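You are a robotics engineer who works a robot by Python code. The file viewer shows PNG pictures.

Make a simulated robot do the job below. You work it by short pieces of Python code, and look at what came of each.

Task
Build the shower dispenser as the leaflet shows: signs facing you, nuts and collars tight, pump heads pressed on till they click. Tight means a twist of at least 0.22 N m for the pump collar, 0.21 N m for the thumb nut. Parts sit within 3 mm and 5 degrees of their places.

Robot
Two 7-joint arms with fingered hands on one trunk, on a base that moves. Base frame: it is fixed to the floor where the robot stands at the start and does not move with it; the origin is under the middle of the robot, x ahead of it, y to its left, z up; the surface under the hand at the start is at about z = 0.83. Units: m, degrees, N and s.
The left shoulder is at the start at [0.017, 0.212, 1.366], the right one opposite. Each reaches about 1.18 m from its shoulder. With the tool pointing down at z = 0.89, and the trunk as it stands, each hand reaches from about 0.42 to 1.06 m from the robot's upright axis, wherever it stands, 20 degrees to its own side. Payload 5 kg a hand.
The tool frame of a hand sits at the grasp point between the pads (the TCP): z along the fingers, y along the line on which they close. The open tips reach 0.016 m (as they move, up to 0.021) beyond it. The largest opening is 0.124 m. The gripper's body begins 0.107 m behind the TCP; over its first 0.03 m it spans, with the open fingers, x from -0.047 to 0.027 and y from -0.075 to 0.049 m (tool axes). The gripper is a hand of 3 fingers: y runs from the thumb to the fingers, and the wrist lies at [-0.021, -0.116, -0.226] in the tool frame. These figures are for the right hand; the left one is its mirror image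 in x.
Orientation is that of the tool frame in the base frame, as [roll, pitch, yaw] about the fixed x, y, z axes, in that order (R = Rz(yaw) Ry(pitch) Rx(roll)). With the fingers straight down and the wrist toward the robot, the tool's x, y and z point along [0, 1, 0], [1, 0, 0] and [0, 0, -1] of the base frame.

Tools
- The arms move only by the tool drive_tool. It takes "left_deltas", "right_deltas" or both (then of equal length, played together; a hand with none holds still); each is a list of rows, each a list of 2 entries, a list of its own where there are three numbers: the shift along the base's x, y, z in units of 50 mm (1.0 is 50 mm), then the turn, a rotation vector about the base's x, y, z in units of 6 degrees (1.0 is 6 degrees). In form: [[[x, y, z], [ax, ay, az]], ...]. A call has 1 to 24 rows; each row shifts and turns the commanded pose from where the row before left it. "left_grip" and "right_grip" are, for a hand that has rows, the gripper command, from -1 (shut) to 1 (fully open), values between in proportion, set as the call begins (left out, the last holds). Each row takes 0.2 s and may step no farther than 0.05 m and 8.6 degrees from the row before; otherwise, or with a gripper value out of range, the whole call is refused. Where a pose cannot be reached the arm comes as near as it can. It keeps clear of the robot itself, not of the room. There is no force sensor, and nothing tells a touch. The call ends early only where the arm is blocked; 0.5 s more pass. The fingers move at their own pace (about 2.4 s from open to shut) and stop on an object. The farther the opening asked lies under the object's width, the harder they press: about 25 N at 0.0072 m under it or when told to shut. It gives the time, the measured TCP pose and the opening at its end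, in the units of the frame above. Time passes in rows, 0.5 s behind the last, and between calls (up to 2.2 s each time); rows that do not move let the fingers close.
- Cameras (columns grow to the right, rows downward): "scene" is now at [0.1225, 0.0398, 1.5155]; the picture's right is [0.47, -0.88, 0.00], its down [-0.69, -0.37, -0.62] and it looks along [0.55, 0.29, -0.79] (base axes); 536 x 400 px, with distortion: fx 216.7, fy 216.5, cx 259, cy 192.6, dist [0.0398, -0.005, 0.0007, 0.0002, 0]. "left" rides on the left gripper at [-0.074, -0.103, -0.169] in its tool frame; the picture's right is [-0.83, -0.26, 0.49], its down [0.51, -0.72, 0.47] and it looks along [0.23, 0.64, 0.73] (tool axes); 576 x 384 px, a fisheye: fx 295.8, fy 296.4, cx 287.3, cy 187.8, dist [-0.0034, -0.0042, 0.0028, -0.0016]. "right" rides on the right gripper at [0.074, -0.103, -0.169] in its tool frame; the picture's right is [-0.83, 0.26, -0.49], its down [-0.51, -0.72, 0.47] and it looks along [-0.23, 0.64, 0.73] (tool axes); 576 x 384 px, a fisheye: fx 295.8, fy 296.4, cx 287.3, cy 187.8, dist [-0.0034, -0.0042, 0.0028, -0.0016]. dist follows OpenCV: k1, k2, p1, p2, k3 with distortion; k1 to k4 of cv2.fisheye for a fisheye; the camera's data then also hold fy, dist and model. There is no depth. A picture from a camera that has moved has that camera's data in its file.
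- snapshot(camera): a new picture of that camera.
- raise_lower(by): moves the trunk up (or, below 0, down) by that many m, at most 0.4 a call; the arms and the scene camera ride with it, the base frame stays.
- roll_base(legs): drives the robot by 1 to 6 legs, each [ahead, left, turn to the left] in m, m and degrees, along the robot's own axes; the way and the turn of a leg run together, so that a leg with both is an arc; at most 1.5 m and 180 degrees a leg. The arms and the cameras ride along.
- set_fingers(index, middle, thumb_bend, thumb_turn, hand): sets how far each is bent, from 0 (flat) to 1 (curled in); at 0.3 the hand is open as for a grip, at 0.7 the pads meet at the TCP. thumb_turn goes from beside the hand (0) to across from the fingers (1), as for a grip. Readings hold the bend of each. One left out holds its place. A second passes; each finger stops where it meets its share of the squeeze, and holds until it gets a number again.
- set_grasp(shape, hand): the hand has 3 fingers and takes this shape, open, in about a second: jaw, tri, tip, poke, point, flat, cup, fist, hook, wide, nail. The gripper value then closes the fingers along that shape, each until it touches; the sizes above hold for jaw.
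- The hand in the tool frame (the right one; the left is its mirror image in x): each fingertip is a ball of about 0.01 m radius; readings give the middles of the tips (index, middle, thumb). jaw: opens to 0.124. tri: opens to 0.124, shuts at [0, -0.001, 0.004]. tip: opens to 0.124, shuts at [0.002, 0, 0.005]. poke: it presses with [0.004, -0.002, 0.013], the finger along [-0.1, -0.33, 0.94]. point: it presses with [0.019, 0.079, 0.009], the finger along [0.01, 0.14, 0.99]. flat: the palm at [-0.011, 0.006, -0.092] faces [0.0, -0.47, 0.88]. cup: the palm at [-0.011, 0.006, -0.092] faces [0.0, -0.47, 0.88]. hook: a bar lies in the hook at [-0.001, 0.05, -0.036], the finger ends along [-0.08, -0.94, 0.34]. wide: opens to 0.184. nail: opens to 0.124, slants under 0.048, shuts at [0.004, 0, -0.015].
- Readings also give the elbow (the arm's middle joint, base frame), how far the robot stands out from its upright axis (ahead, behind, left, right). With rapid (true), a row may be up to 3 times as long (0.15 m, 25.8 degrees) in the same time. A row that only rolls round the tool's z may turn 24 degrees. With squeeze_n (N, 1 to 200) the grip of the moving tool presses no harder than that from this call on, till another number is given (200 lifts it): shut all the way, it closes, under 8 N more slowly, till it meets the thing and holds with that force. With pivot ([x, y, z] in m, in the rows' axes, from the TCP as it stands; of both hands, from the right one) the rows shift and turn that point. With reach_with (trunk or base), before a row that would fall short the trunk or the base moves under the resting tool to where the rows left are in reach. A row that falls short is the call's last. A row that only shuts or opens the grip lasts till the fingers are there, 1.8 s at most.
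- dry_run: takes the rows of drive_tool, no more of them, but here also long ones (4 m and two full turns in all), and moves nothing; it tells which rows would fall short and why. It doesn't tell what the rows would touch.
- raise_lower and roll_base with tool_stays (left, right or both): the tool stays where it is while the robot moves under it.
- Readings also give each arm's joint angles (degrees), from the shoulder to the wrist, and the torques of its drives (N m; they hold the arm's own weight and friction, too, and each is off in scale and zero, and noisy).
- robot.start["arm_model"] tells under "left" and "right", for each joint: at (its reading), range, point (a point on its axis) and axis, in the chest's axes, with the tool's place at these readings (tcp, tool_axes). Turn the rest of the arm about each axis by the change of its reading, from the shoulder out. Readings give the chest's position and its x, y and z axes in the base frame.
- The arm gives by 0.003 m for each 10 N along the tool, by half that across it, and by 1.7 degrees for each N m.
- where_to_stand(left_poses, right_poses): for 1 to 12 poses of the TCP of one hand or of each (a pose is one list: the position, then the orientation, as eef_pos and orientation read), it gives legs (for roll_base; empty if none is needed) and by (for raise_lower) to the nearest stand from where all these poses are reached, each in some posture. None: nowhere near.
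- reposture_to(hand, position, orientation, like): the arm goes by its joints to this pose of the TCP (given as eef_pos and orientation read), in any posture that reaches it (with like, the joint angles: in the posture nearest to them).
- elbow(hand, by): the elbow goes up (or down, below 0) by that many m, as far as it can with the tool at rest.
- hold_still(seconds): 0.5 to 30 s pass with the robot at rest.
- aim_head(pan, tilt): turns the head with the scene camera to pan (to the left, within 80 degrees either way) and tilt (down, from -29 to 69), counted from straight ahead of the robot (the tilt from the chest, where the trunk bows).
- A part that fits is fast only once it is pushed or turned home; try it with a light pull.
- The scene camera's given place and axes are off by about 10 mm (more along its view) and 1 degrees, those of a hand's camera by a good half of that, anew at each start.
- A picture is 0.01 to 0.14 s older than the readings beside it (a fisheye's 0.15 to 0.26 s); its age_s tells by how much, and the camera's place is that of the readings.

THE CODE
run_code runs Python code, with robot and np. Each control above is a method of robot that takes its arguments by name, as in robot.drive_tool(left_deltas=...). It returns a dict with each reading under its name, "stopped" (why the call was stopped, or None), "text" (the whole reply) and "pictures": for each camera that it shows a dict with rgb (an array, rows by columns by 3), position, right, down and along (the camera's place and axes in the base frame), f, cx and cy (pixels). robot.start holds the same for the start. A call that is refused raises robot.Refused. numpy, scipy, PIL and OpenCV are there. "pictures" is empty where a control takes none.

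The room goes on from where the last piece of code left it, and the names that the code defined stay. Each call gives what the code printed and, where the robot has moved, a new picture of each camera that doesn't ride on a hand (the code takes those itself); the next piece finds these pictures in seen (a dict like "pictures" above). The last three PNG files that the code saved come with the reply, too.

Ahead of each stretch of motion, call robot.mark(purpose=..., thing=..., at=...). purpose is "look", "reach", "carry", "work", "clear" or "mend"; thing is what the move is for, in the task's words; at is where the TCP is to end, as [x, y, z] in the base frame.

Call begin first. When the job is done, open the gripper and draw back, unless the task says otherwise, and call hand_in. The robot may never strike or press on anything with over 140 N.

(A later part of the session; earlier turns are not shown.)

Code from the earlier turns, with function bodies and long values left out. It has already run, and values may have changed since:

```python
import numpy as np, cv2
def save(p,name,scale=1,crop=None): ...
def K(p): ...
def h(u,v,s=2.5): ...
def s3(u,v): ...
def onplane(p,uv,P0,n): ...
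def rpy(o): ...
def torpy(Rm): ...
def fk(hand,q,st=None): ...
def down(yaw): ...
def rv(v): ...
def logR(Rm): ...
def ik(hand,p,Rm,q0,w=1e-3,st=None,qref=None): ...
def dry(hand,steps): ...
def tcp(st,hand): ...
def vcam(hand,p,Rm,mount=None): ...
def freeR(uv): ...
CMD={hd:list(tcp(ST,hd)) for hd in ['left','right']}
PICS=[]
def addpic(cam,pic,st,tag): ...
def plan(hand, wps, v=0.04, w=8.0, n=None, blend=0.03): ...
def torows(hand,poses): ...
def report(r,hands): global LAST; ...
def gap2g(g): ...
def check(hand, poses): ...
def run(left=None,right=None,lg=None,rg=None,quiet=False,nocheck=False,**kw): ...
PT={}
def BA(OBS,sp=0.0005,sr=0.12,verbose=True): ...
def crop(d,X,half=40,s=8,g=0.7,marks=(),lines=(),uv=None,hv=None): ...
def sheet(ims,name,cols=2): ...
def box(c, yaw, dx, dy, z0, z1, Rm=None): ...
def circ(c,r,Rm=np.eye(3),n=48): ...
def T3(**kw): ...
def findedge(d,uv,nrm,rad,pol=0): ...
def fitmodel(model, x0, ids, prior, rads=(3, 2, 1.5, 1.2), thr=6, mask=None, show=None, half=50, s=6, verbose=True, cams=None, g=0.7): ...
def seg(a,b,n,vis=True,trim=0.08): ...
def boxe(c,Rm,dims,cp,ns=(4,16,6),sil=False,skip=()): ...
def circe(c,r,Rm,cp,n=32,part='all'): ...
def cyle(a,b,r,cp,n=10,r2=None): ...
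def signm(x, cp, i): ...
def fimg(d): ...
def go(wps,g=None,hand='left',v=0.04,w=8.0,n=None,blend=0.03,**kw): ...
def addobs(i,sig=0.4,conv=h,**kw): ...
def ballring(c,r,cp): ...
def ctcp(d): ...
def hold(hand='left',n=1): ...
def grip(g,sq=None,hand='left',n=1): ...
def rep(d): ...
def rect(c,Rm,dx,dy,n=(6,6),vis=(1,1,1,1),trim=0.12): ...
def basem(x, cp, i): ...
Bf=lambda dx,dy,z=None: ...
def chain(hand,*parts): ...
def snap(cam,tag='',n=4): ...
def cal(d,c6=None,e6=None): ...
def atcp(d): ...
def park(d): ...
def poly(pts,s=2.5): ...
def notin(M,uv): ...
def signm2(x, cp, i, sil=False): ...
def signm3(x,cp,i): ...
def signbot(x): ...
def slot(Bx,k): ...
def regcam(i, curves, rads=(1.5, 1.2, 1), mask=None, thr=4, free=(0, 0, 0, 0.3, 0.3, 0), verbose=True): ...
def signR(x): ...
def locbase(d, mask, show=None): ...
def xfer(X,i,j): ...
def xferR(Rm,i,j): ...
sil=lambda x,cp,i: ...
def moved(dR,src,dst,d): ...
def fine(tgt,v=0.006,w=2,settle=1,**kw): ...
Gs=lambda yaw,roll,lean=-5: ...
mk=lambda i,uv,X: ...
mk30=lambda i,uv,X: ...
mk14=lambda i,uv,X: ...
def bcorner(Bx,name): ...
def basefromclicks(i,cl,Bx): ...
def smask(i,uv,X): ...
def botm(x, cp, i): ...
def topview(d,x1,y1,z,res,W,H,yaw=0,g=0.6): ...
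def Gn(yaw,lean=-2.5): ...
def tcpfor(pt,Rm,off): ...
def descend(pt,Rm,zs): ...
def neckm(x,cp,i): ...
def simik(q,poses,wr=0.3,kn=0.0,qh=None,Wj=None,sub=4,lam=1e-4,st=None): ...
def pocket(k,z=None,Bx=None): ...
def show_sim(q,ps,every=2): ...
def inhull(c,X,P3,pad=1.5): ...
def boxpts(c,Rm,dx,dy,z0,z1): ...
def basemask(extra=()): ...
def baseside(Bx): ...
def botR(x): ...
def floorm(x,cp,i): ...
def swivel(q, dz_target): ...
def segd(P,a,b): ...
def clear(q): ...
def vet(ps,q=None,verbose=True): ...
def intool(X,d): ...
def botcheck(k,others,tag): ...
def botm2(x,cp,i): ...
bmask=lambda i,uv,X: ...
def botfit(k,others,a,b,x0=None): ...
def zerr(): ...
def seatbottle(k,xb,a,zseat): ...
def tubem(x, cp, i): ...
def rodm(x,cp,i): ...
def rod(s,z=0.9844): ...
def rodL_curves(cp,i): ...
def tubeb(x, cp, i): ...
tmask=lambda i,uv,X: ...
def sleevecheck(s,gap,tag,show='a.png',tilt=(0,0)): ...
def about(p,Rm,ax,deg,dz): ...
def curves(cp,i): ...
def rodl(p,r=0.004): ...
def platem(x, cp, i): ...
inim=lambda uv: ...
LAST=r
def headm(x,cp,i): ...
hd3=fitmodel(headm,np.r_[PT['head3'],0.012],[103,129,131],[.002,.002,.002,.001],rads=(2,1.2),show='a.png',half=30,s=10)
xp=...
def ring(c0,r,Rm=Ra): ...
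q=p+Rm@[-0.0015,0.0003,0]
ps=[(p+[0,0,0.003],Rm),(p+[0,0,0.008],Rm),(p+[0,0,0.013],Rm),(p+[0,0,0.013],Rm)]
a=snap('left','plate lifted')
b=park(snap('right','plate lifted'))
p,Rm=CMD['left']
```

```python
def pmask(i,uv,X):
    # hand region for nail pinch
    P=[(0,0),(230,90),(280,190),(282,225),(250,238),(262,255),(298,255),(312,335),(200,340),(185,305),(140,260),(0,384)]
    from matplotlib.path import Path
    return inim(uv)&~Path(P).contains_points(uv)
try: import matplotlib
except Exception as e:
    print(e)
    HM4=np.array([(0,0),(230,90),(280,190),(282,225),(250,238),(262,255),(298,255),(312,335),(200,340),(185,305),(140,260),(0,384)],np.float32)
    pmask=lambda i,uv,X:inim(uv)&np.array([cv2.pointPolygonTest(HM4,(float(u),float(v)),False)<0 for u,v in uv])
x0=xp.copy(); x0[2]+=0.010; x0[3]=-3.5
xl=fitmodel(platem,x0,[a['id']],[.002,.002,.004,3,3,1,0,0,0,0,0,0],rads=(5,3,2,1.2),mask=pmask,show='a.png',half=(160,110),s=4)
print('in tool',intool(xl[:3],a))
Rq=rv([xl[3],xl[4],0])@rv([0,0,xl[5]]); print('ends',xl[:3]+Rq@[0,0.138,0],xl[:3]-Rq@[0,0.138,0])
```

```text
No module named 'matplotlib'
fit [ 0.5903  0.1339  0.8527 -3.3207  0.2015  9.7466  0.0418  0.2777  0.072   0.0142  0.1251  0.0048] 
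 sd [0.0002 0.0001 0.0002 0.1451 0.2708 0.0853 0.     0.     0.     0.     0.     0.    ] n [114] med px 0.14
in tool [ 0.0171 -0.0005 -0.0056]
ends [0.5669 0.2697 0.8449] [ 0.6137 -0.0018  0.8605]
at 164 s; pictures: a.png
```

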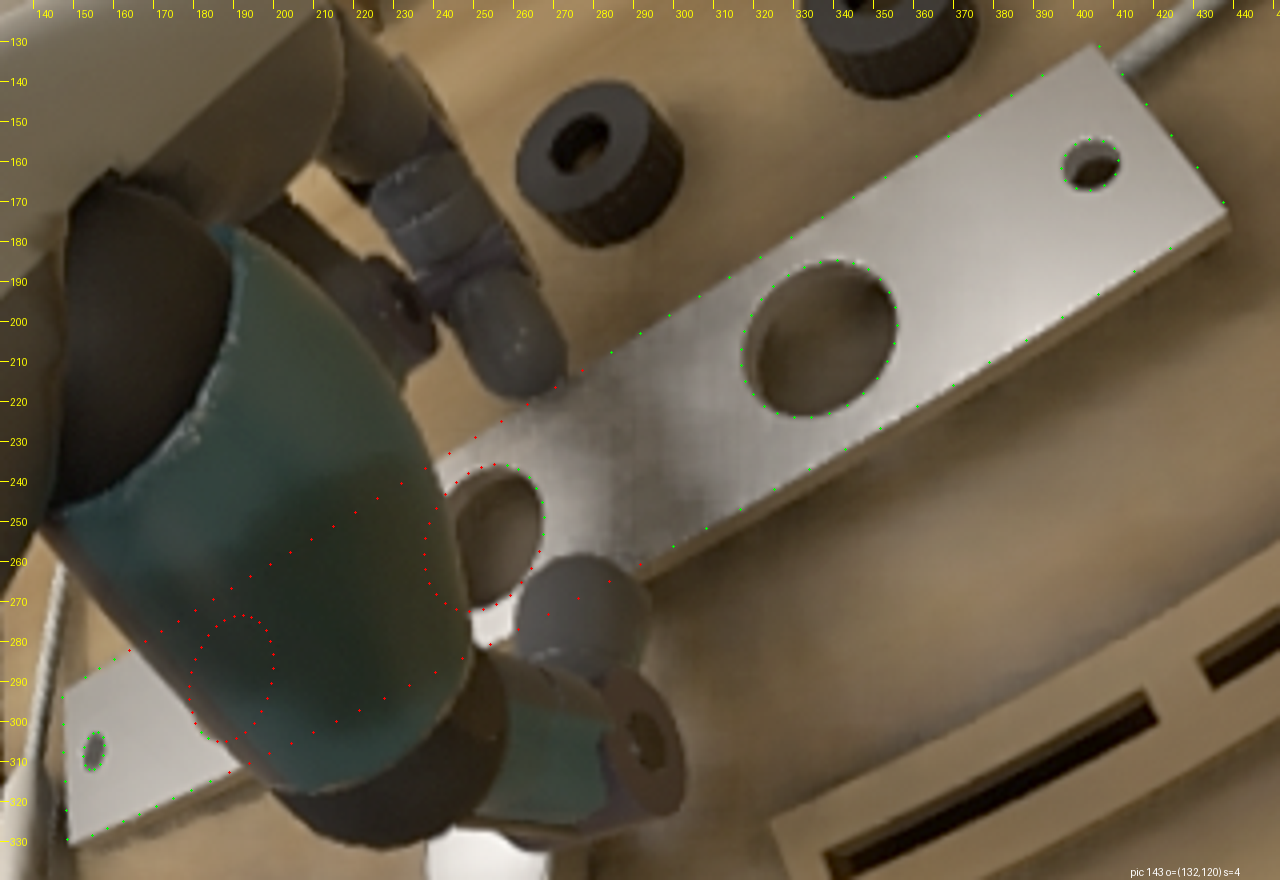

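```python
def pumpm(x,cp,i):
    # tip xyz, heading, elev ; dims
    d=np.array([np.cos(np.radians(x[3]))*np.cos(np.radians(x[4])),np.sin(np.radians(x[3]))*np.cos(np.radians(x[4])),np.sin(np.radians(x[4]))]); t=np.array(x[:3])
    return cyle(t+d*0.003,t+d*0.075,x[5],cp,16)
A=T3(p131=h(1076,465),p133=h(1066,409),p103=h(1325,524),p129=h(1279,93),p109=h(1275,268))
Bq=T3(p131=h(1215,347),p133=h(1222,281),p143=h(1180,220),p103=h(1413,398),p129=h(1320,30),p109=h(1318,205))
S=T3(p131=h(1330,243),p133=h(1339,173),p143=h(1315,102),p109=h(1355,148))
Rz=rv([0,0,xp[5]])
for X in (A,Bq,S,PT['nut']): print(Rz.T@(X-xp[:3]))
```

```text
[0.6371 0.0088 0.8408] [[-0.8, 0.5], [0.8, 0.2], [0.9, 0.2], [0.1, 0.7], [-0.6, -0.9]]
[ 0.6584 -0.0667  0.8455] [[-0.2, 0.1], [-0.2, -0.8], [-0.2, 1.5], [-0.1, 0.5], [0.7, 0.6], [-0.3, -1.2]]
[ 0.6758 -0.1407  0.8545] [[-0.9, 0.4], [0.5, -0.8], [0.1, 2.1], [0.1, -0.8]]
[ 0.0238 -0.1308 -0.0003]
[ 0.032  -0.2088  0.0045]
[ 0.0366 -0.2846  0.0135]
[-0.0324 -0.1806  0.0127]
at 164 s; pictures: none, as the robot has not moved
```

```python
p,Rm=CMD['left']
q=p+Rm@[-0.0206,-0.002,0]
robot.mark(purpose='mend',thing='plate',at=list(np.r_[q[:2],0.835]))
go([(np.r_[q[:2],p[2]-0.002],Rm),(np.r_[q[:2],0.8345],Rm)],v=0.007,blend=0.002)
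print(LAST['left_fingertips'])
run([(np.r_[q[:2],0.837],Rm),(np.r_[q[:2],0.8405],Rm),(np.r_[q[:2],0.8415],Rm)],lg=gap2g(0.054),nocheck=True)
print(LAST['left_fingertips'])
a=snap('left','plate set')
x0=xp.copy(); x0[:3]+=Rm@[-0.0206,-0.003,0]
xl=fitmodel(platem,x0,[a['id']],[.003,.003,.0005,0,0,1,0,0,0,0,0,0],rads=(4,3,2,1.2),mask=pmask,show='a.png',half=(170,110),s=4)
print('in tool',intool(xl[:3],a))
```

```text
left t 166.0 pos [0.5965 0.0963 0.8367] err mm [ 0.9 -0.7  2.2] ori [179.8, 0.0, 100.0] err [ 0.03 -0.2   0.17] gap 0.034 elbow [0.1266, 0.3209, 0.9129]
[[-0.0035, 0.0256, -0.0145], [0.0132, -0.0032, -0.0711], [-0.0032, -0.0286, -0.0156]]
left t 167.0 pos [0.5953 0.096  0.8415] err mm [-0.3 -1.   0. ] ori [179.9, 0.0, 100.0] err [ 0.02 -0.1   0.17] gap 0.0514 elbow [0.1291, 0.3257, 0.9126]
[[-0.0023, 0.0344, -0.0104], [0.0123, -0.0029, -0.0641], [-0.0007, -0.0365, -0.0125]]
pic 145 left plate set
fit [0.5925 0.113  0.8418 0.     0.     9.766  0.0418 0.2777 0.072  0.0142 0.1251 0.0048] 
 sd [0.0001 0.0001 0.0002 0.     0.     0.0396 0.     0.     0.     0.     0.     0.    ] n [117] med px 0.17
in tool [ 0.017  -0.0005 -0.0007]
at 167 s; pictures: scene, a.png
```

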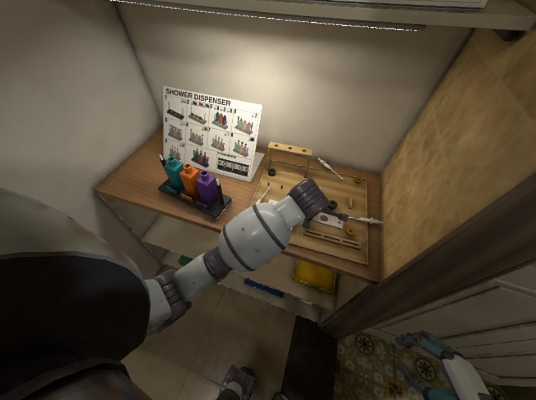

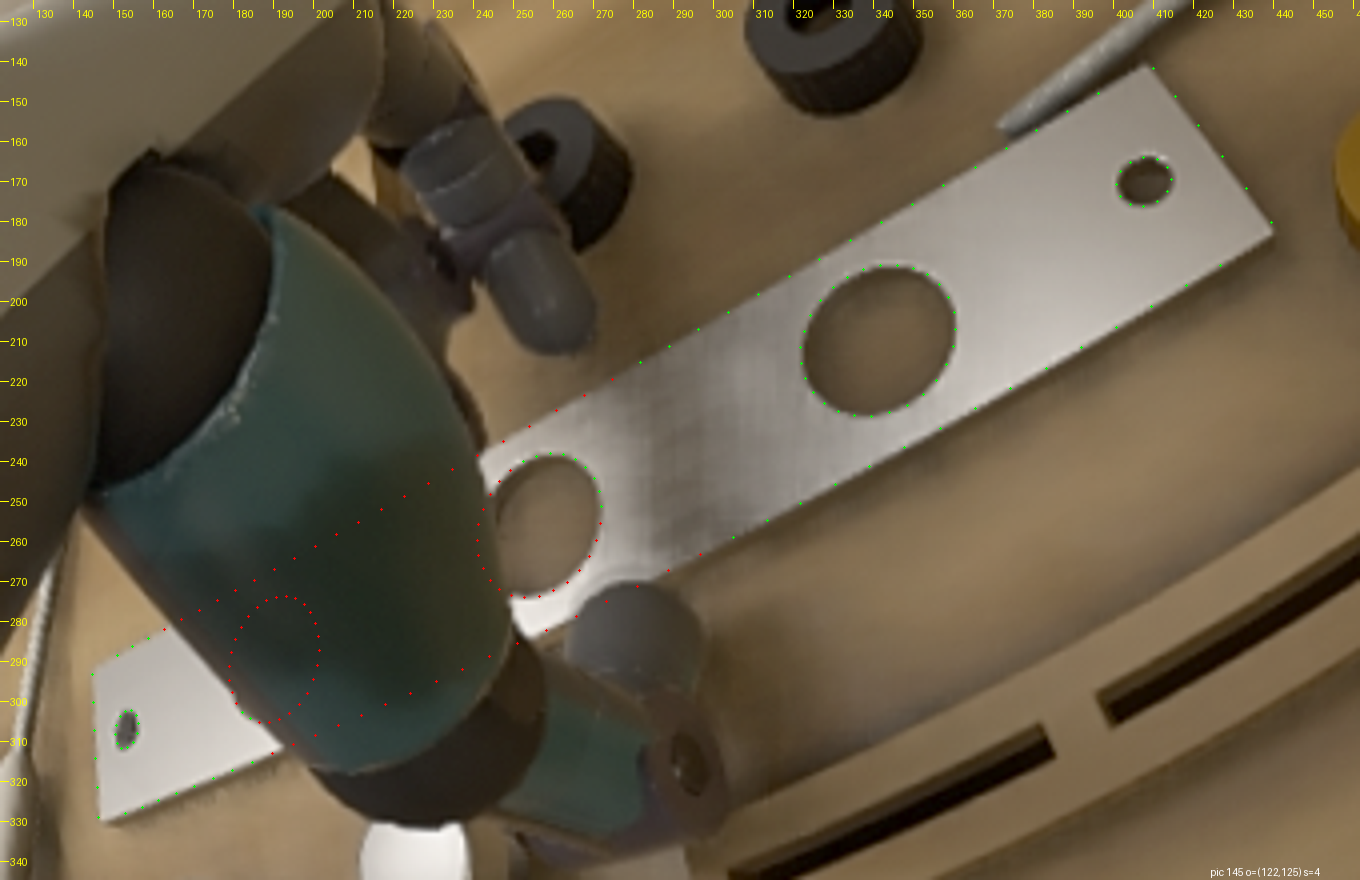

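```python
p,Rm=CMD['left']; e=intool(xl[:3],a); print(intool(hd3[:3],a))
q=p+Rm@[e[0]+0.0036,0.0,0]
R2=Rm@rv([0.8,0,0]); print('thumb/index dz',(R2@[0,-0.03,0])[2],(R2@[0,0.03,0])[2])
if (R2@[0,-0.03,0])[2]>0: R2=Rm@rv([-0.8,0,0])
robot.mark(purpose='reach',thing='plate',at=list(np.r_[q[:2],0.834]))
go([(np.r_[q[:2],0.8425],R2),(np.r_[q[:2],0.835],R2)],v=0.007,blend=0.0015)
print(LAST['left_fingertips'])
p,Rm=CMD['left']
ps=[(p+[0,0,-0.0008],Rm),(p+[0,0,-0.0016],Rm),(p+[0,0,-0.0022],Rm)]+[(p+[0,0,-0.0022],Rm)]*2
run(ps,lg=-1,squeeze_n=8,nocheck=True)
print(LAST['left_fingertips'],LAST['left_bend'])
a=snap('left','plate pinched 2'); b=park(snap('right','plate pinched 2'))
xl=fitmodel(platem,xl,[a['id']],[.003,.003,.001,1,2,1,0,0,0,0,0,0],rads=(4,3,2,1.2),mask=pmask,show='a.png',half=(170,110),s=4)
print('in tool',intool(xl[:3],a))
```

```text
[ 0.0467 -0.0583 -0.0192]
thumb/index dz 0.0004188654101743544 -0.0004188654101743544
left t 168.6 pos [0.5929 0.1156 0.8376] err mm [ 0.8 -1.6  2.6] ori [179.4, 0.0, 99.9] err [-0.03  0.2   0.07] gap 0.0538 elbow [0.1163, 0.3343, 0.9127]
[[-0.0022, 0.0372, -0.0101], [0.0131, -0.0037, -0.0578], [-0.0019, -0.0364, -0.012]]
left t 170.1 pos [0.5914 0.1159 0.8345] err mm [-0.7 -1.3  1.7] ori [179.4, -0.1, 99.9] err [0.06 0.21 0.07] gap 0.0351 elbow [0.1165, 0.3352, 0.9131]
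[[-0.0038, 0.0266, -0.0132], [0.0124, -0.0052, -0.0608], [-0.0034, -0.0307, -0.015]] [0.7, 0.95, 0.5, 1.0]
pic 146 left plate pinched 2
pic 147 right plate pinched 2
fit [ 0.5913  0.1136  0.843  -0.1264  0.113   9.4276  0.0418  0.2777  0.072   0.0142  0.1251  0.0048] 
 sd [0.0002 0.0001 0.0002 0.1398 0.2636 0.0786 0.     0.     0.     0.     0.     0.    ] n [119] med px 0.15
in tool [-0.0028 -0.0008 -0.0081]
at 170 s; pictures: scene, a.png
```

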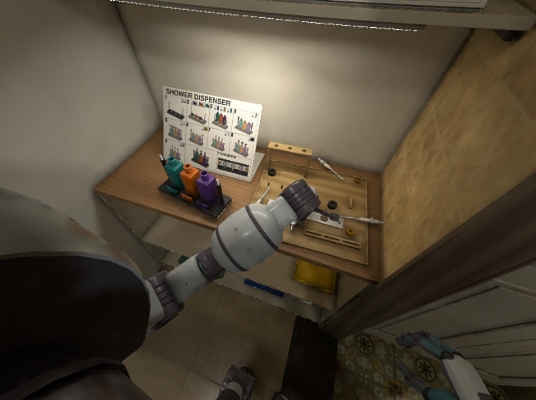

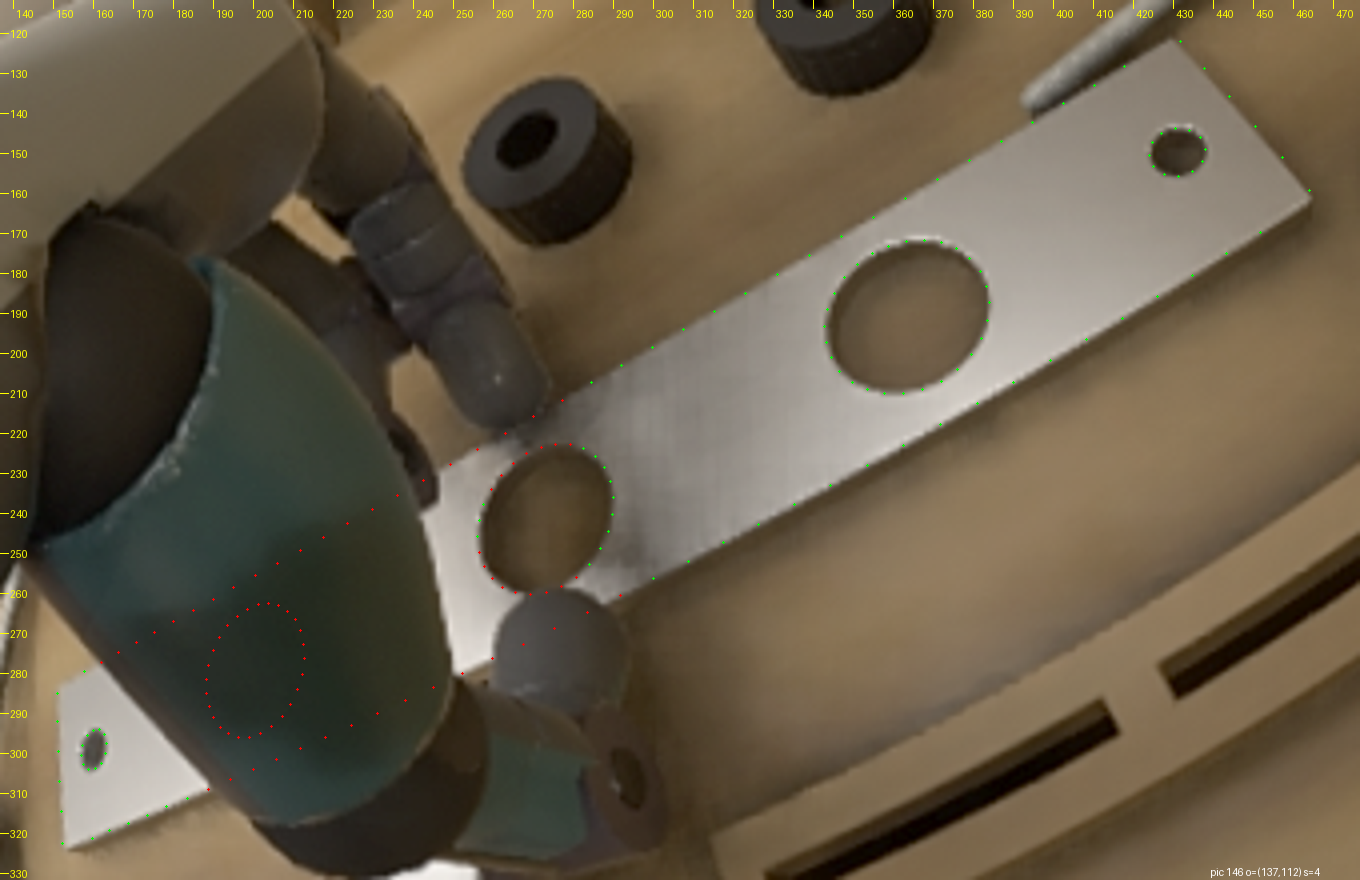

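```python
robot.mark(purpose='carry',thing='plate',at=[0.48,0.52,0.96])
p,Rm=CMD['left']
ps=[(p+[0,0,z],Rm) for z in (0.003,0.009,0.017,0.025,0.032,0.035,0.035)]
run(ps)
print(LAST['left_fingertips'],LAST['left_bend'])
a=snap('left','plate lifted 2'); b=park(snap('right','plate lifted 2'))
x0=xl.copy(); x0[2]+=0.033
xl=fitmodel(platem,x0,[a['id']],[.003,.003,.003,3,3,1,0,0,0,0,0,0],rads=(4,3,2,1.2),mask=pmask,show='a.png',half=(170,110),s=4)
print('in tool',intool(xl[:3],a))
sheet([crop(b,p+[0,0,0.035],80,9,0.6,hv=35)],'b.png')
```

```text
left t 171.7 pos [0.5922 0.1174 0.8695] err mm [0.1 0.2 1.7] ori [179.4, -0.1, 99.9] err [0.06 0.21 0.07] gap 0.0332 elbow [0.1288, 0.3336, 0.9197]
[[-0.0044, 0.0255, -0.0138], [0.0128, -0.004, -0.0706], [-0.0031, -0.0295, -0.0163]] [0.7, 1.0, 0.5, 1.0]
pic 148 left plate lifted 2
pic 149 right plate lifted 2
fit [ 0.5912  0.1145  0.8727  2.1813  4.4469 11.6469  0.0418  0.2777  0.072   0.0142  0.1251  0.0048] 
 sd [0.0003 0.0002 0.0004 0.2983 0.7878 0.1556 0.     0.     0.     0.     0.     0.    ] n [45] med px 0.33
in tool [-0.0022 -0.0015 -0.0027]
at 172 s; pictures: scene, a.png, b.png
```

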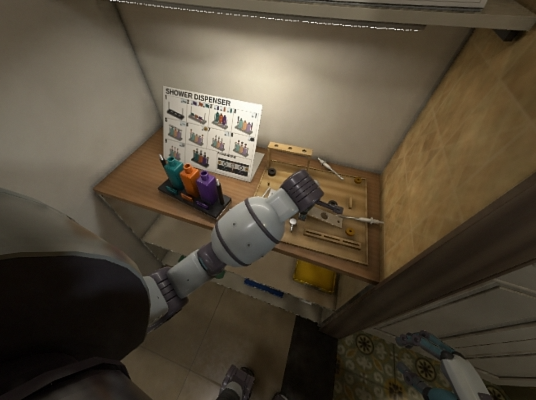

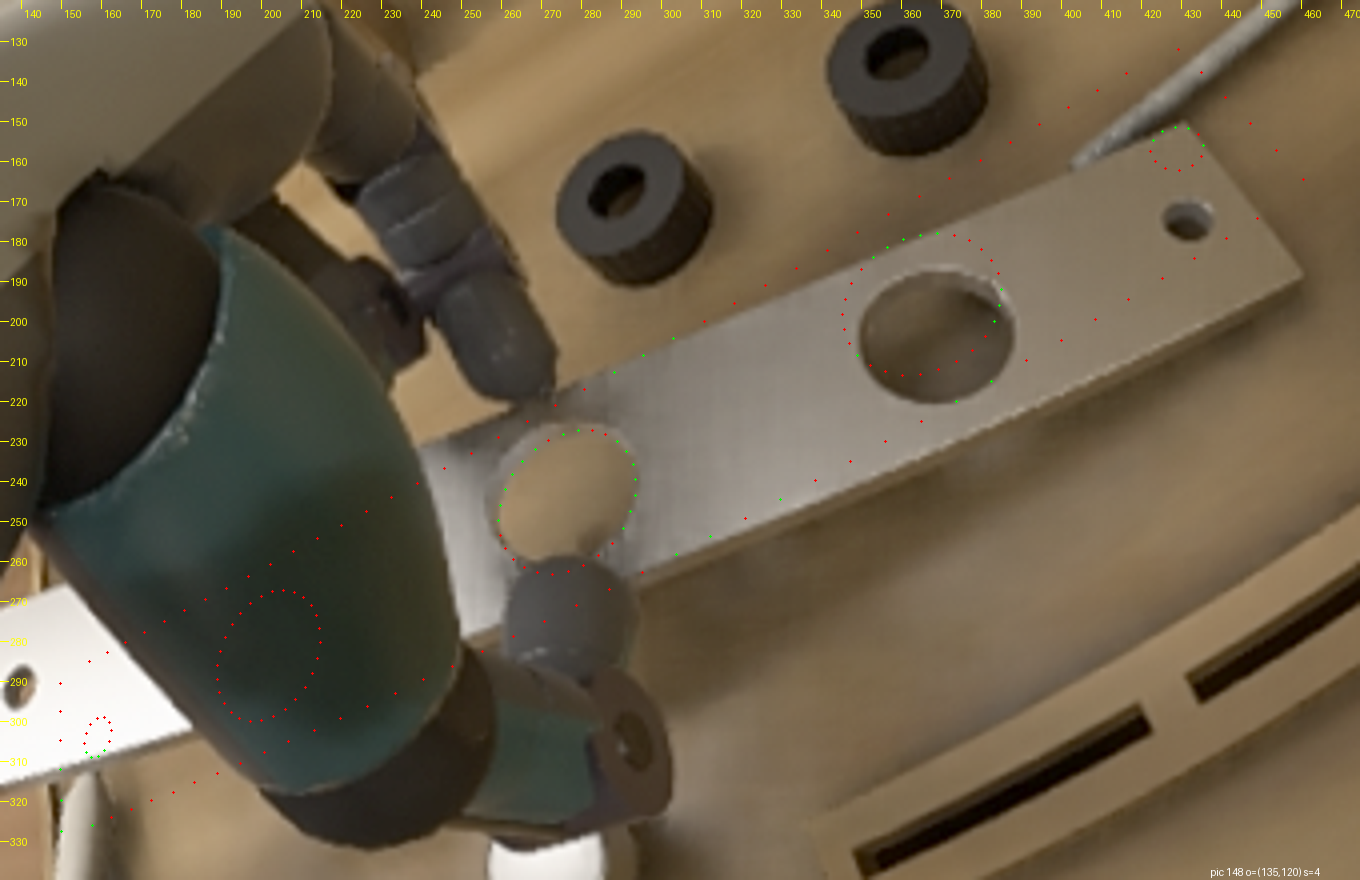

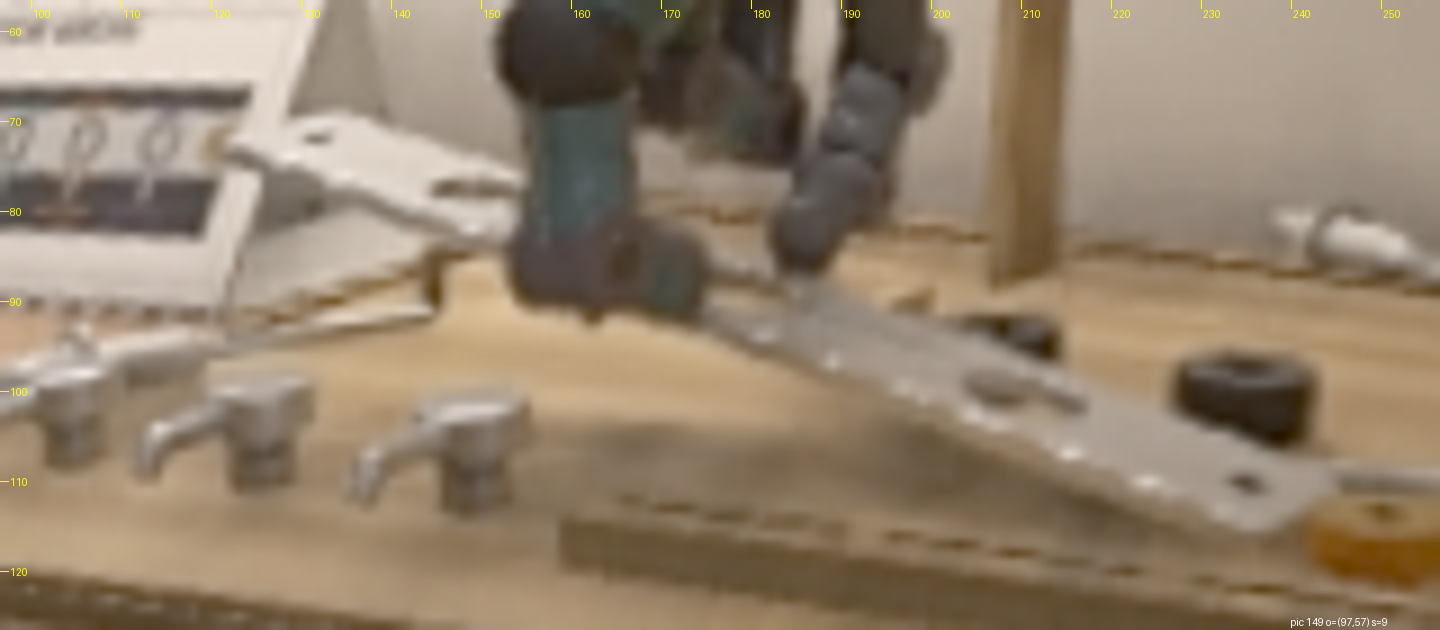

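```python
x0=xl.copy(); x0[:6]=[0.5912,0.1140,0.875,13.5,2.4,9.5]
def platem2(x,cp,i):
    y=np.array(x); Rm=rv([0,0,x[5]])@rv([x[3],0,0])@rv([0,x[4],0]); c=np.array(x[:3])
    L=rect(c,Rm,x[6],x[7],n=(6,40),trim=0.04)
    for k in (-1,0,1): L.append(circe(c+Rm@[0,k*x[8],0],x[9],Rm,cp,28))
    for k in (-1,1): L.append(circe(c+Rm@[0,k*x[10],0],x[11],Rm,cp,12))
    return L
plR=lambda x:rv([0,0,x[5]])@rv([x[3],0,0])@rv([0,x[4],0])
x0[4]=0
xl=fitmodel(platem2,x0,[a['id']],[.003,.003,.003,3,3,2,0,0,0,0,0,0],rads=(6,4,3,2,1.2),mask=pmask,show='a.png',half=(170,110),s=4)
print('in tool',intool(xl[:3],a)); print('ends',xl[:3]+plR(xl)@[0,0.138,0],xl[:3]-plR(xl)@[0,0.138,0])
```

```text
fit [ 0.5924  0.1137  0.875  13.2735 -0.3433 10.1162  0.0418  0.2777  0.072   0.0142  0.1251  0.0048] 
 sd [0.0001 0.0001 0.0002 0.1243 0.3165 0.0851 0.     0.     0.     0.     0.     0.    ] n [123] med px 0.2
in tool [-0.0032 -0.0005 -0.005 ]
ends [0.5688 0.2459 0.9067] [ 0.616  -0.0185  0.8433]
at 172 s; pictures: a.png
```

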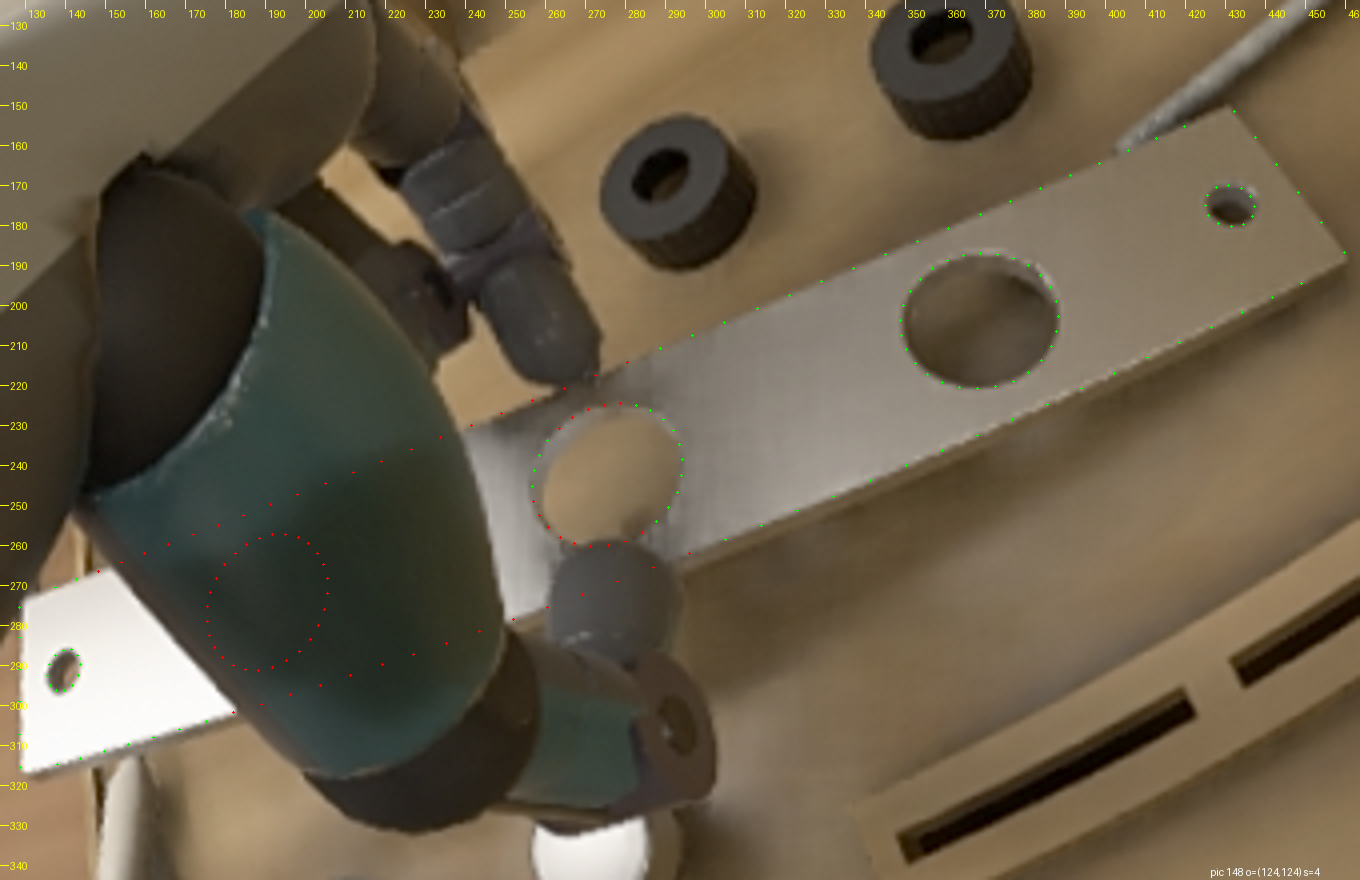

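```python
def turn(p,Rm,pt,vec):
    D=rv(vec); return (np.array(pt)+D@(p-np.array(pt)),D@Rm)
p,Rm=CMD['left']; axs=rv([0,0,10])[:,0]; pv=p+Rm@[0,0,-0.005]
ps=plan('left',[turn(p,Rm,pv,-7*axs)],v=0.01,w=2,blend=0.001)
run(ps+[ps[-1]])
print(LAST['left_fingertips'],LAST['left_bend'])
a=snap('left','plate leaned'); b=park(snap('right','plate leaned'))
sheet([crop(b,p,80,9,0.6,hv=35),crop(a,p,180,4,0.6,hv=100)],'b.png',cols=1)
```

```text
left t 173.1 pos [0.5923 0.1165 0.8689] err mm [ 0.1 -0.1  1.1] ori [179.2, 7.1, 99.8] err [-0.1   0.   -0.03] gap 0.0331 elbow [0.1118, 0.3436, 0.915]
[[-0.0044, 0.0255, -0.0138], [0.0128, -0.004, -0.0706], [-0.0031, -0.0295, -0.0163]] [0.7, 1.0, 0.5, 1.0]
pic 150 left plate leaned
pic 151 right plate leaned
at 173 s; pictures: scene, b.png
```

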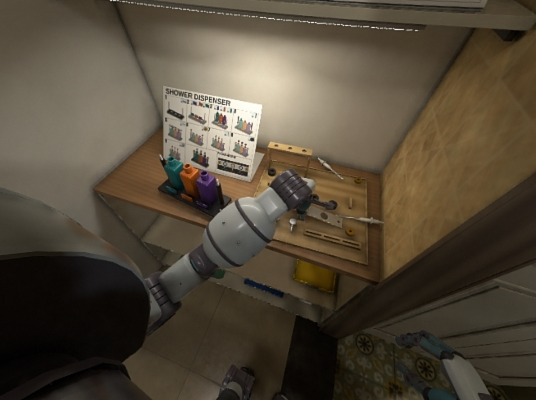

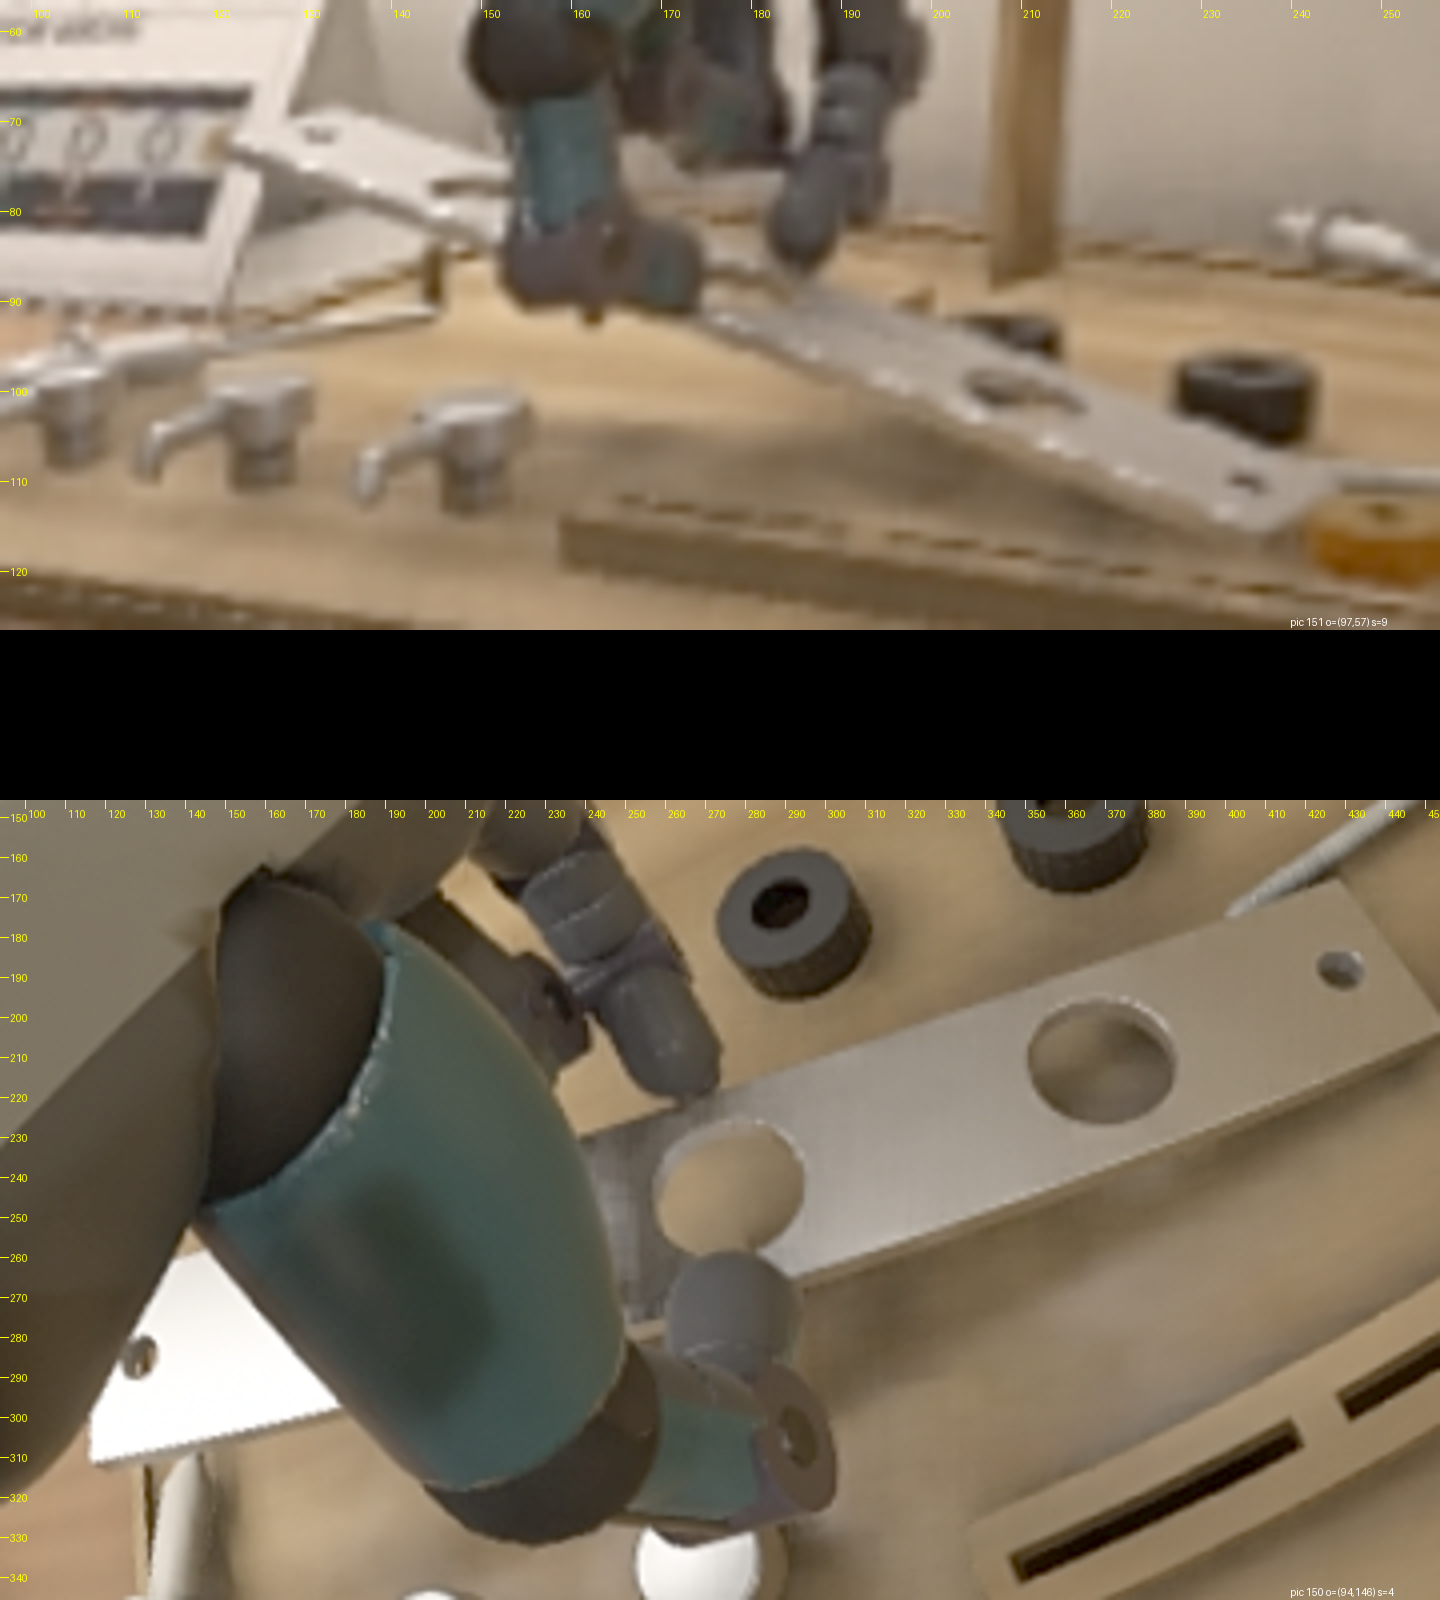

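```python
xl2=fitmodel(platem2,xl,[a['id']],[.003,.003,.003,3,3,2,0,0,0,0,0,0],rads=(3,2,1.2),mask=pmask)
print('in tool',intool(xl2[:3],a)); print('ends',xl2[:3]+plR(xl2)@[0,0.138,0],xl2[:3]-plR(xl2)@[0,0.138,0])
for i,x in ((148,xl),(150,xl2)):
    d=PICS[i]; c0=intool(x[:3],d); ex=intool(x[:3]+plR(x)[:,1]*0.01,d)-c0; print(i,c0,ex*100)
r=robot.start
print([k for k in r.keys()])
print(r['arm_model']['left'].keys() if isinstance(r['arm_model']['left'],dict) else None)
```

```text
fit [ 0.5918  0.1138  0.8731 13.2552 -0.3085 10.1302  0.0418  0.2777  0.072   0.0142  0.1251  0.0048] 
 sd [0.0001 0.0001 0.0002 0.1305 0.3397 0.0774 0.     0.     0.     0.     0.     0.    ] n [116] med px 0.17
in tool [-0.003  -0.0008 -0.0045]
ends [0.5682 0.2461 0.9047] [ 0.6154 -0.0184  0.8414]
148 [-0.0032 -0.0005 -0.005 ] [ 0.9739 -0.001  -0.2272]
150 [-0.003  -0.0008 -0.0045] [ 0.9379 -0.0005 -0.3469]
['stopped', 'text', 'clock', 'left_eef_pos', 'left_orientation', 'left_finger_gap', 'left_shape', 'left_bend', 'left_fingertips', 'left_joint angles', 'left_joint torques', 'left_elbow', 'right_eef_pos', 'right_orientation', 'right_finger_gap', 'right_shape', 'right_bend', 'right_fingertips', 'right_joint angles', 'right_joint torques', 'right_elbow', 'trunk travel left (down, up)', 'robot x, y, heading', 'stands out', 'chest position', 'chest axes', 'head pan, tilt', 'pictures', 'arm_model']
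dict_keys(['at', 'range', 'point', 'axis', 'slides', 'tcp', 'tool_axes'])
at 173 s; pictures: none, as the robot has not moved
```

```python
robot.mark(purpose='mend',thing='plate',at=list(CMD['left'][0]-[0,0,0.016]))
p,Rm=CMD['left']
go([(p+Rm[:,0]*0.003*np.array([1,1,0])-[0,0,0.016],Rm)],v=0.007,blend=0.002)
r=robot.set_fingers(middle=0.86,hand='left'); LAST=r
print(r['left_fingertips'],r['left_bend'],r['left_finger_gap'],r['left_eef_pos'])
a=snap('left','middle 0.86'); b=park(snap('right','middle 0.86'))
sheet([crop(b,p,80,9,0.6,hv=35),crop(a,p,180,4,0.6,hv=100)],'b.png',cols=1)
```

```text
left t 174.1 pos [0.5913 0.1195 0.852 ] err mm [-0.4 -0.1  0.2] ori [179.2, 7.0, 99.8] err [-0.    0.02 -0.03] gap 0.0331 elbow [0.103, 0.3435, 0.9116]
[[-0.0044, 0.0255, -0.0138], [0.0126, -0.0041, -0.0638], [-0.0031, -0.0295, -0.0163]] [0.7, 0.97, 0.5, 1.0] 0.0407 [0.5912, 0.1196, 0.8519]
pic 152 left middle 0.86
pic 153 right middle 0.86
at 175 s; pictures: scene, b.png
```

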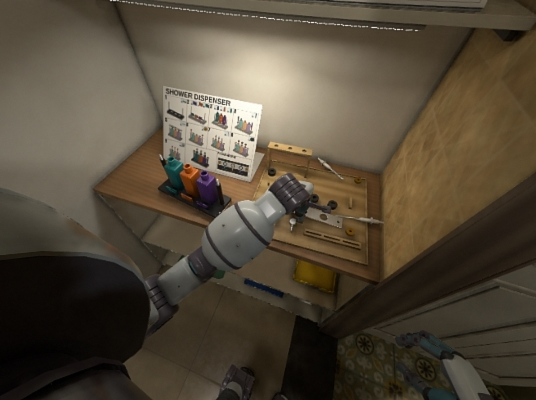

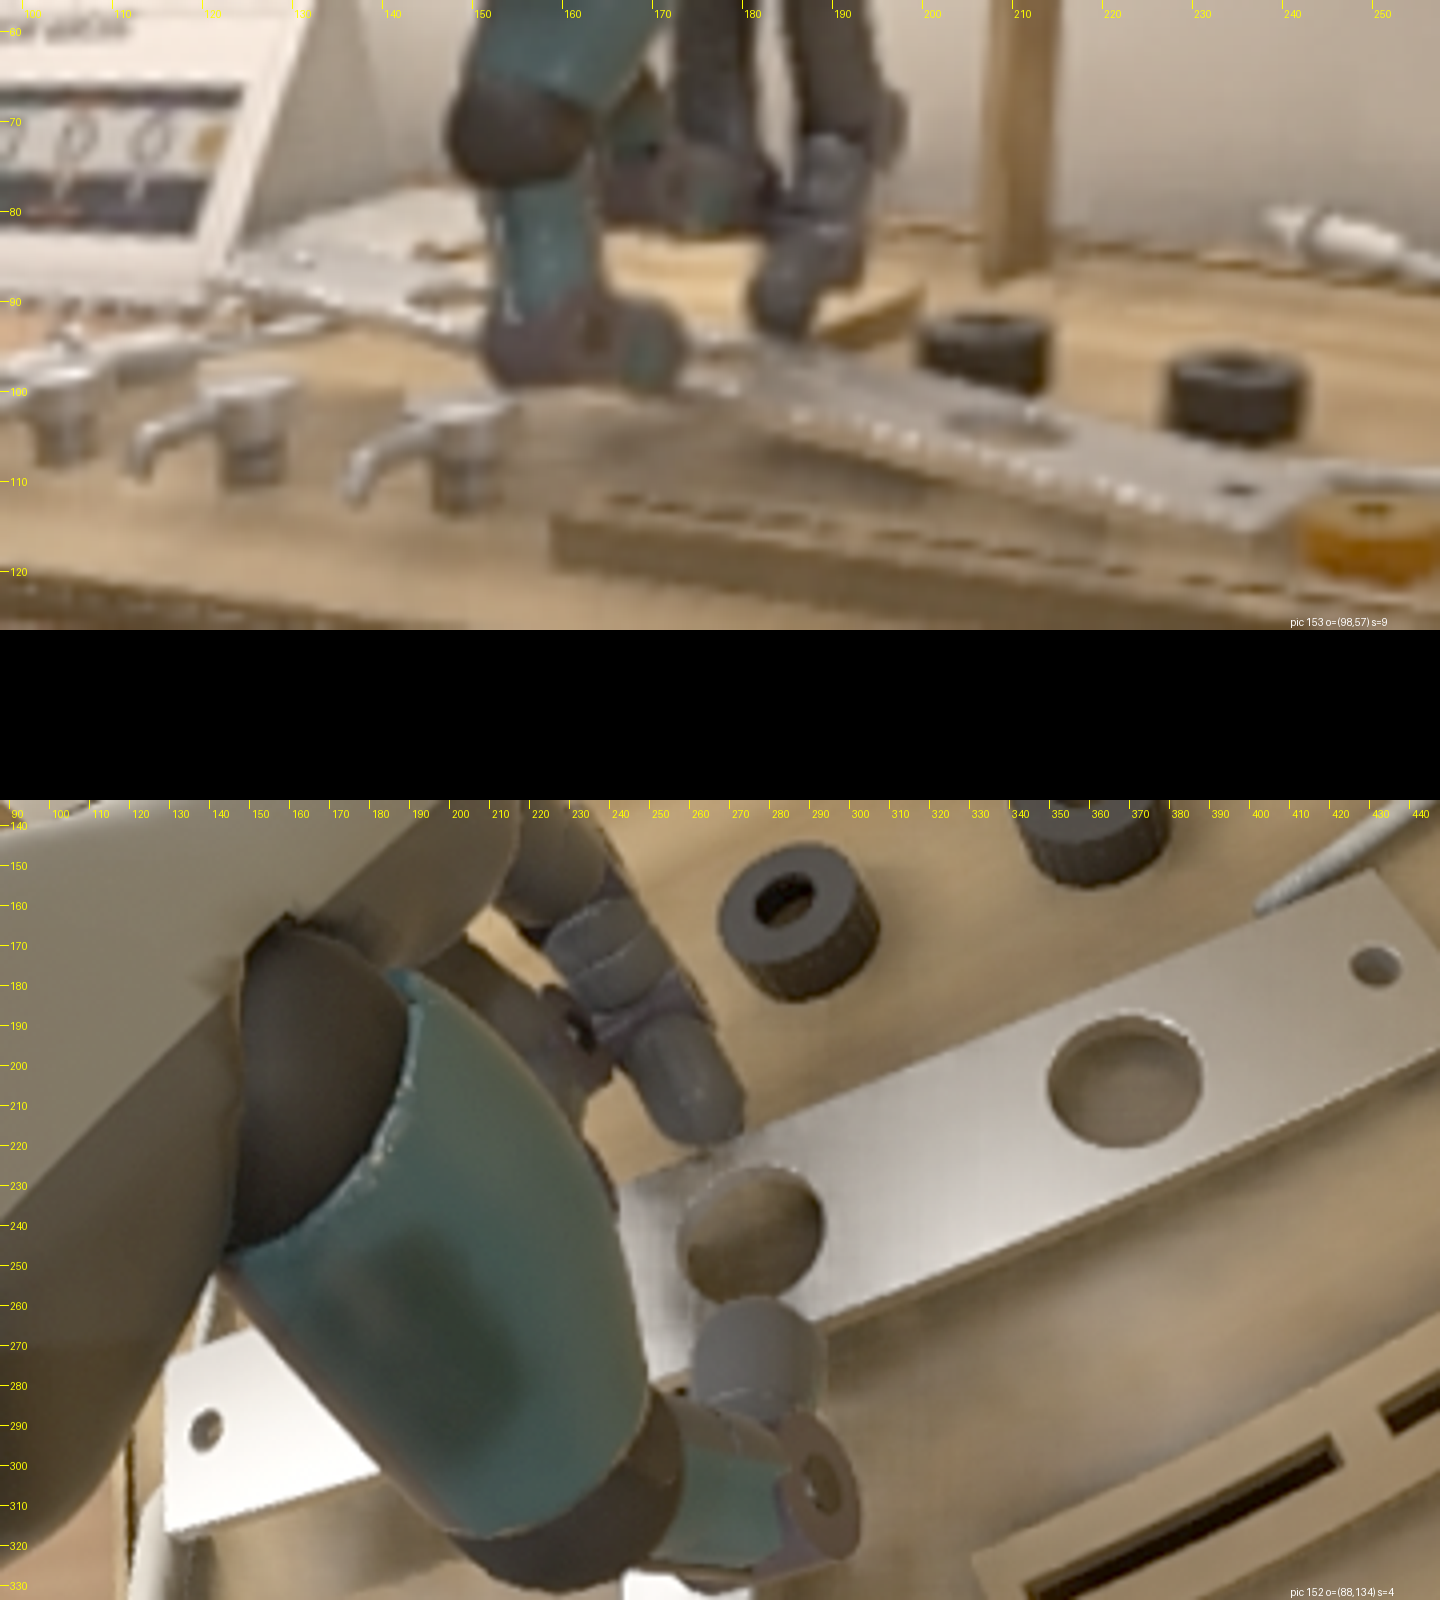

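```python
r=robot.snapshot(camera='left'); print(r['text'][:1500] if 'text' in r else r.keys()); print(LAST['text'])
```

```text
taken
clock: 174.9
left_eef_pos: [0.5912, 0.1196, 0.8519]
left_orientation: [179.2, 7.1, 99.8]
left_finger_gap: 0.0407
left_shape: fingers
left_bend: [0.7, 0.97, 0.5, 1.0]
left_fingertips: [[-0.0044, 0.0255, -0.0138], [0.0126, -0.0041, -0.0638], [-0.0031, -0.0295, -0.0163]]
left_joint angles: [16.9, 17.7, -22.1, 117.2, 1.9, -81.8, 39.6]
left_joint torques: [21.66, 1.81, 6.64, 14.94, -0.48, 1.11, 0.25]
left_elbow: [0.103, 0.3435, 0.9116]
right_eef_pos: [0.3195, -0.2376, 0.8498]
right_orientation: [158.2, -26.0, 109.8]
right_finger_gap: 0.0287
right_shape: jaw
right_bend: [0.61, 0.6, 0.61, 1.0]
right_fingertips: [[0.0082, 0.0245, 0.0053], [-0.0149, 0.0241, 0.0055], [0.0002, -0.026, 0.0035]]
right_joint angles: [-14.3, 82.7, -40.6, 131.6, -70.5, -26.2, 147.3]
right_joint torques: [4.7, 20.06, 6.51, 15.43, -0.86, -0.66, 0.06]
right_elbow: [0.0052, -0.6849, 1.2804]
trunk travel left (down, up): [-0.549, 0.014]
robot x, y, heading: [0.0006, -0.0014, 0.0]
stands out: [0.669, 0.26, 0.427, 0.769]
chest position: [-0.0029, -0.0007, 1.3706]
chest axes: [[0.984, 0.0, -0.1783], [0.0, 1.0, 0.0], [0.1783, 0.0, 0.984]]
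head pan, tilt: [28.1, 51.8]
at 175 s; pictures: none, as the robot has not moved
```

```python
r=robot.hold_still(seconds=1.0); LAST=r
print(r['clock'],r['left_fingertips'],r['left_bend'],r['left_finger_gap'])
```

```text
175.9 [[-0.0044, 0.0255, -0.0138], [0.0126, -0.0041, -0.0627], [-0.0031, -0.0295, -0.0163]] [0.7, 0.96, 0.5, 1.0] 0.0405
at 176 s; pictures: scene
```

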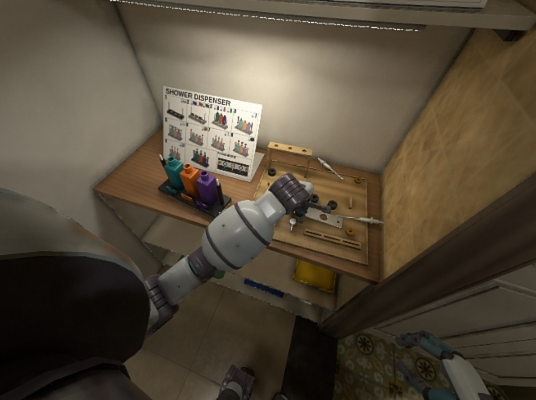

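```python
r=robot.set_fingers(middle=0.84,hand='left'); LAST=r
print(r['clock'],r['left_fingertips'],r['left_bend'],r['left_finger_gap'],r['stopped']); print(r['text'][:300])
a=snap('left','middle 0.84'); b=park(snap('right','middle 0.84'))
p,Rm=CMD['left']
sheet([crop(b,p+[0,0,0.03],40,14,0.5,hv=30,marks=[p+Rm@np.array(t) for t in r['left_fingertips']]),crop(a,p,110,5,0.5,hv=80)],'b.png',cols=1)
```

```text
176.8 [[-0.0044, 0.0255, -0.0138], [0.0135, -0.0043, -0.06], [-0.0031, -0.0295, -0.0163]] [0.7, 0.94, 0.5, 1.0] 0.0405 None
clock: 176.8
left_eef_pos: [0.5912, 0.1195, 0.852]
left_orientation: [179.2, 7.1, 99.8]
left_finger_gap: 0.0405
left_shape: fingers
left_bend: [0.7, 0.94, 0.5, 1.0]
left_fingertips: [[-0.0044, 0.0255, -0.0138], [0.0135, -0.0043, -0.06], [-0.0031, -0.0295, -0.0163]]
left_joint angles: [16.9, 17.7, -2
pic 154 left middle 0.84
pic 155 right middle 0.84
at 177 s; pictures: scene, b.png
```

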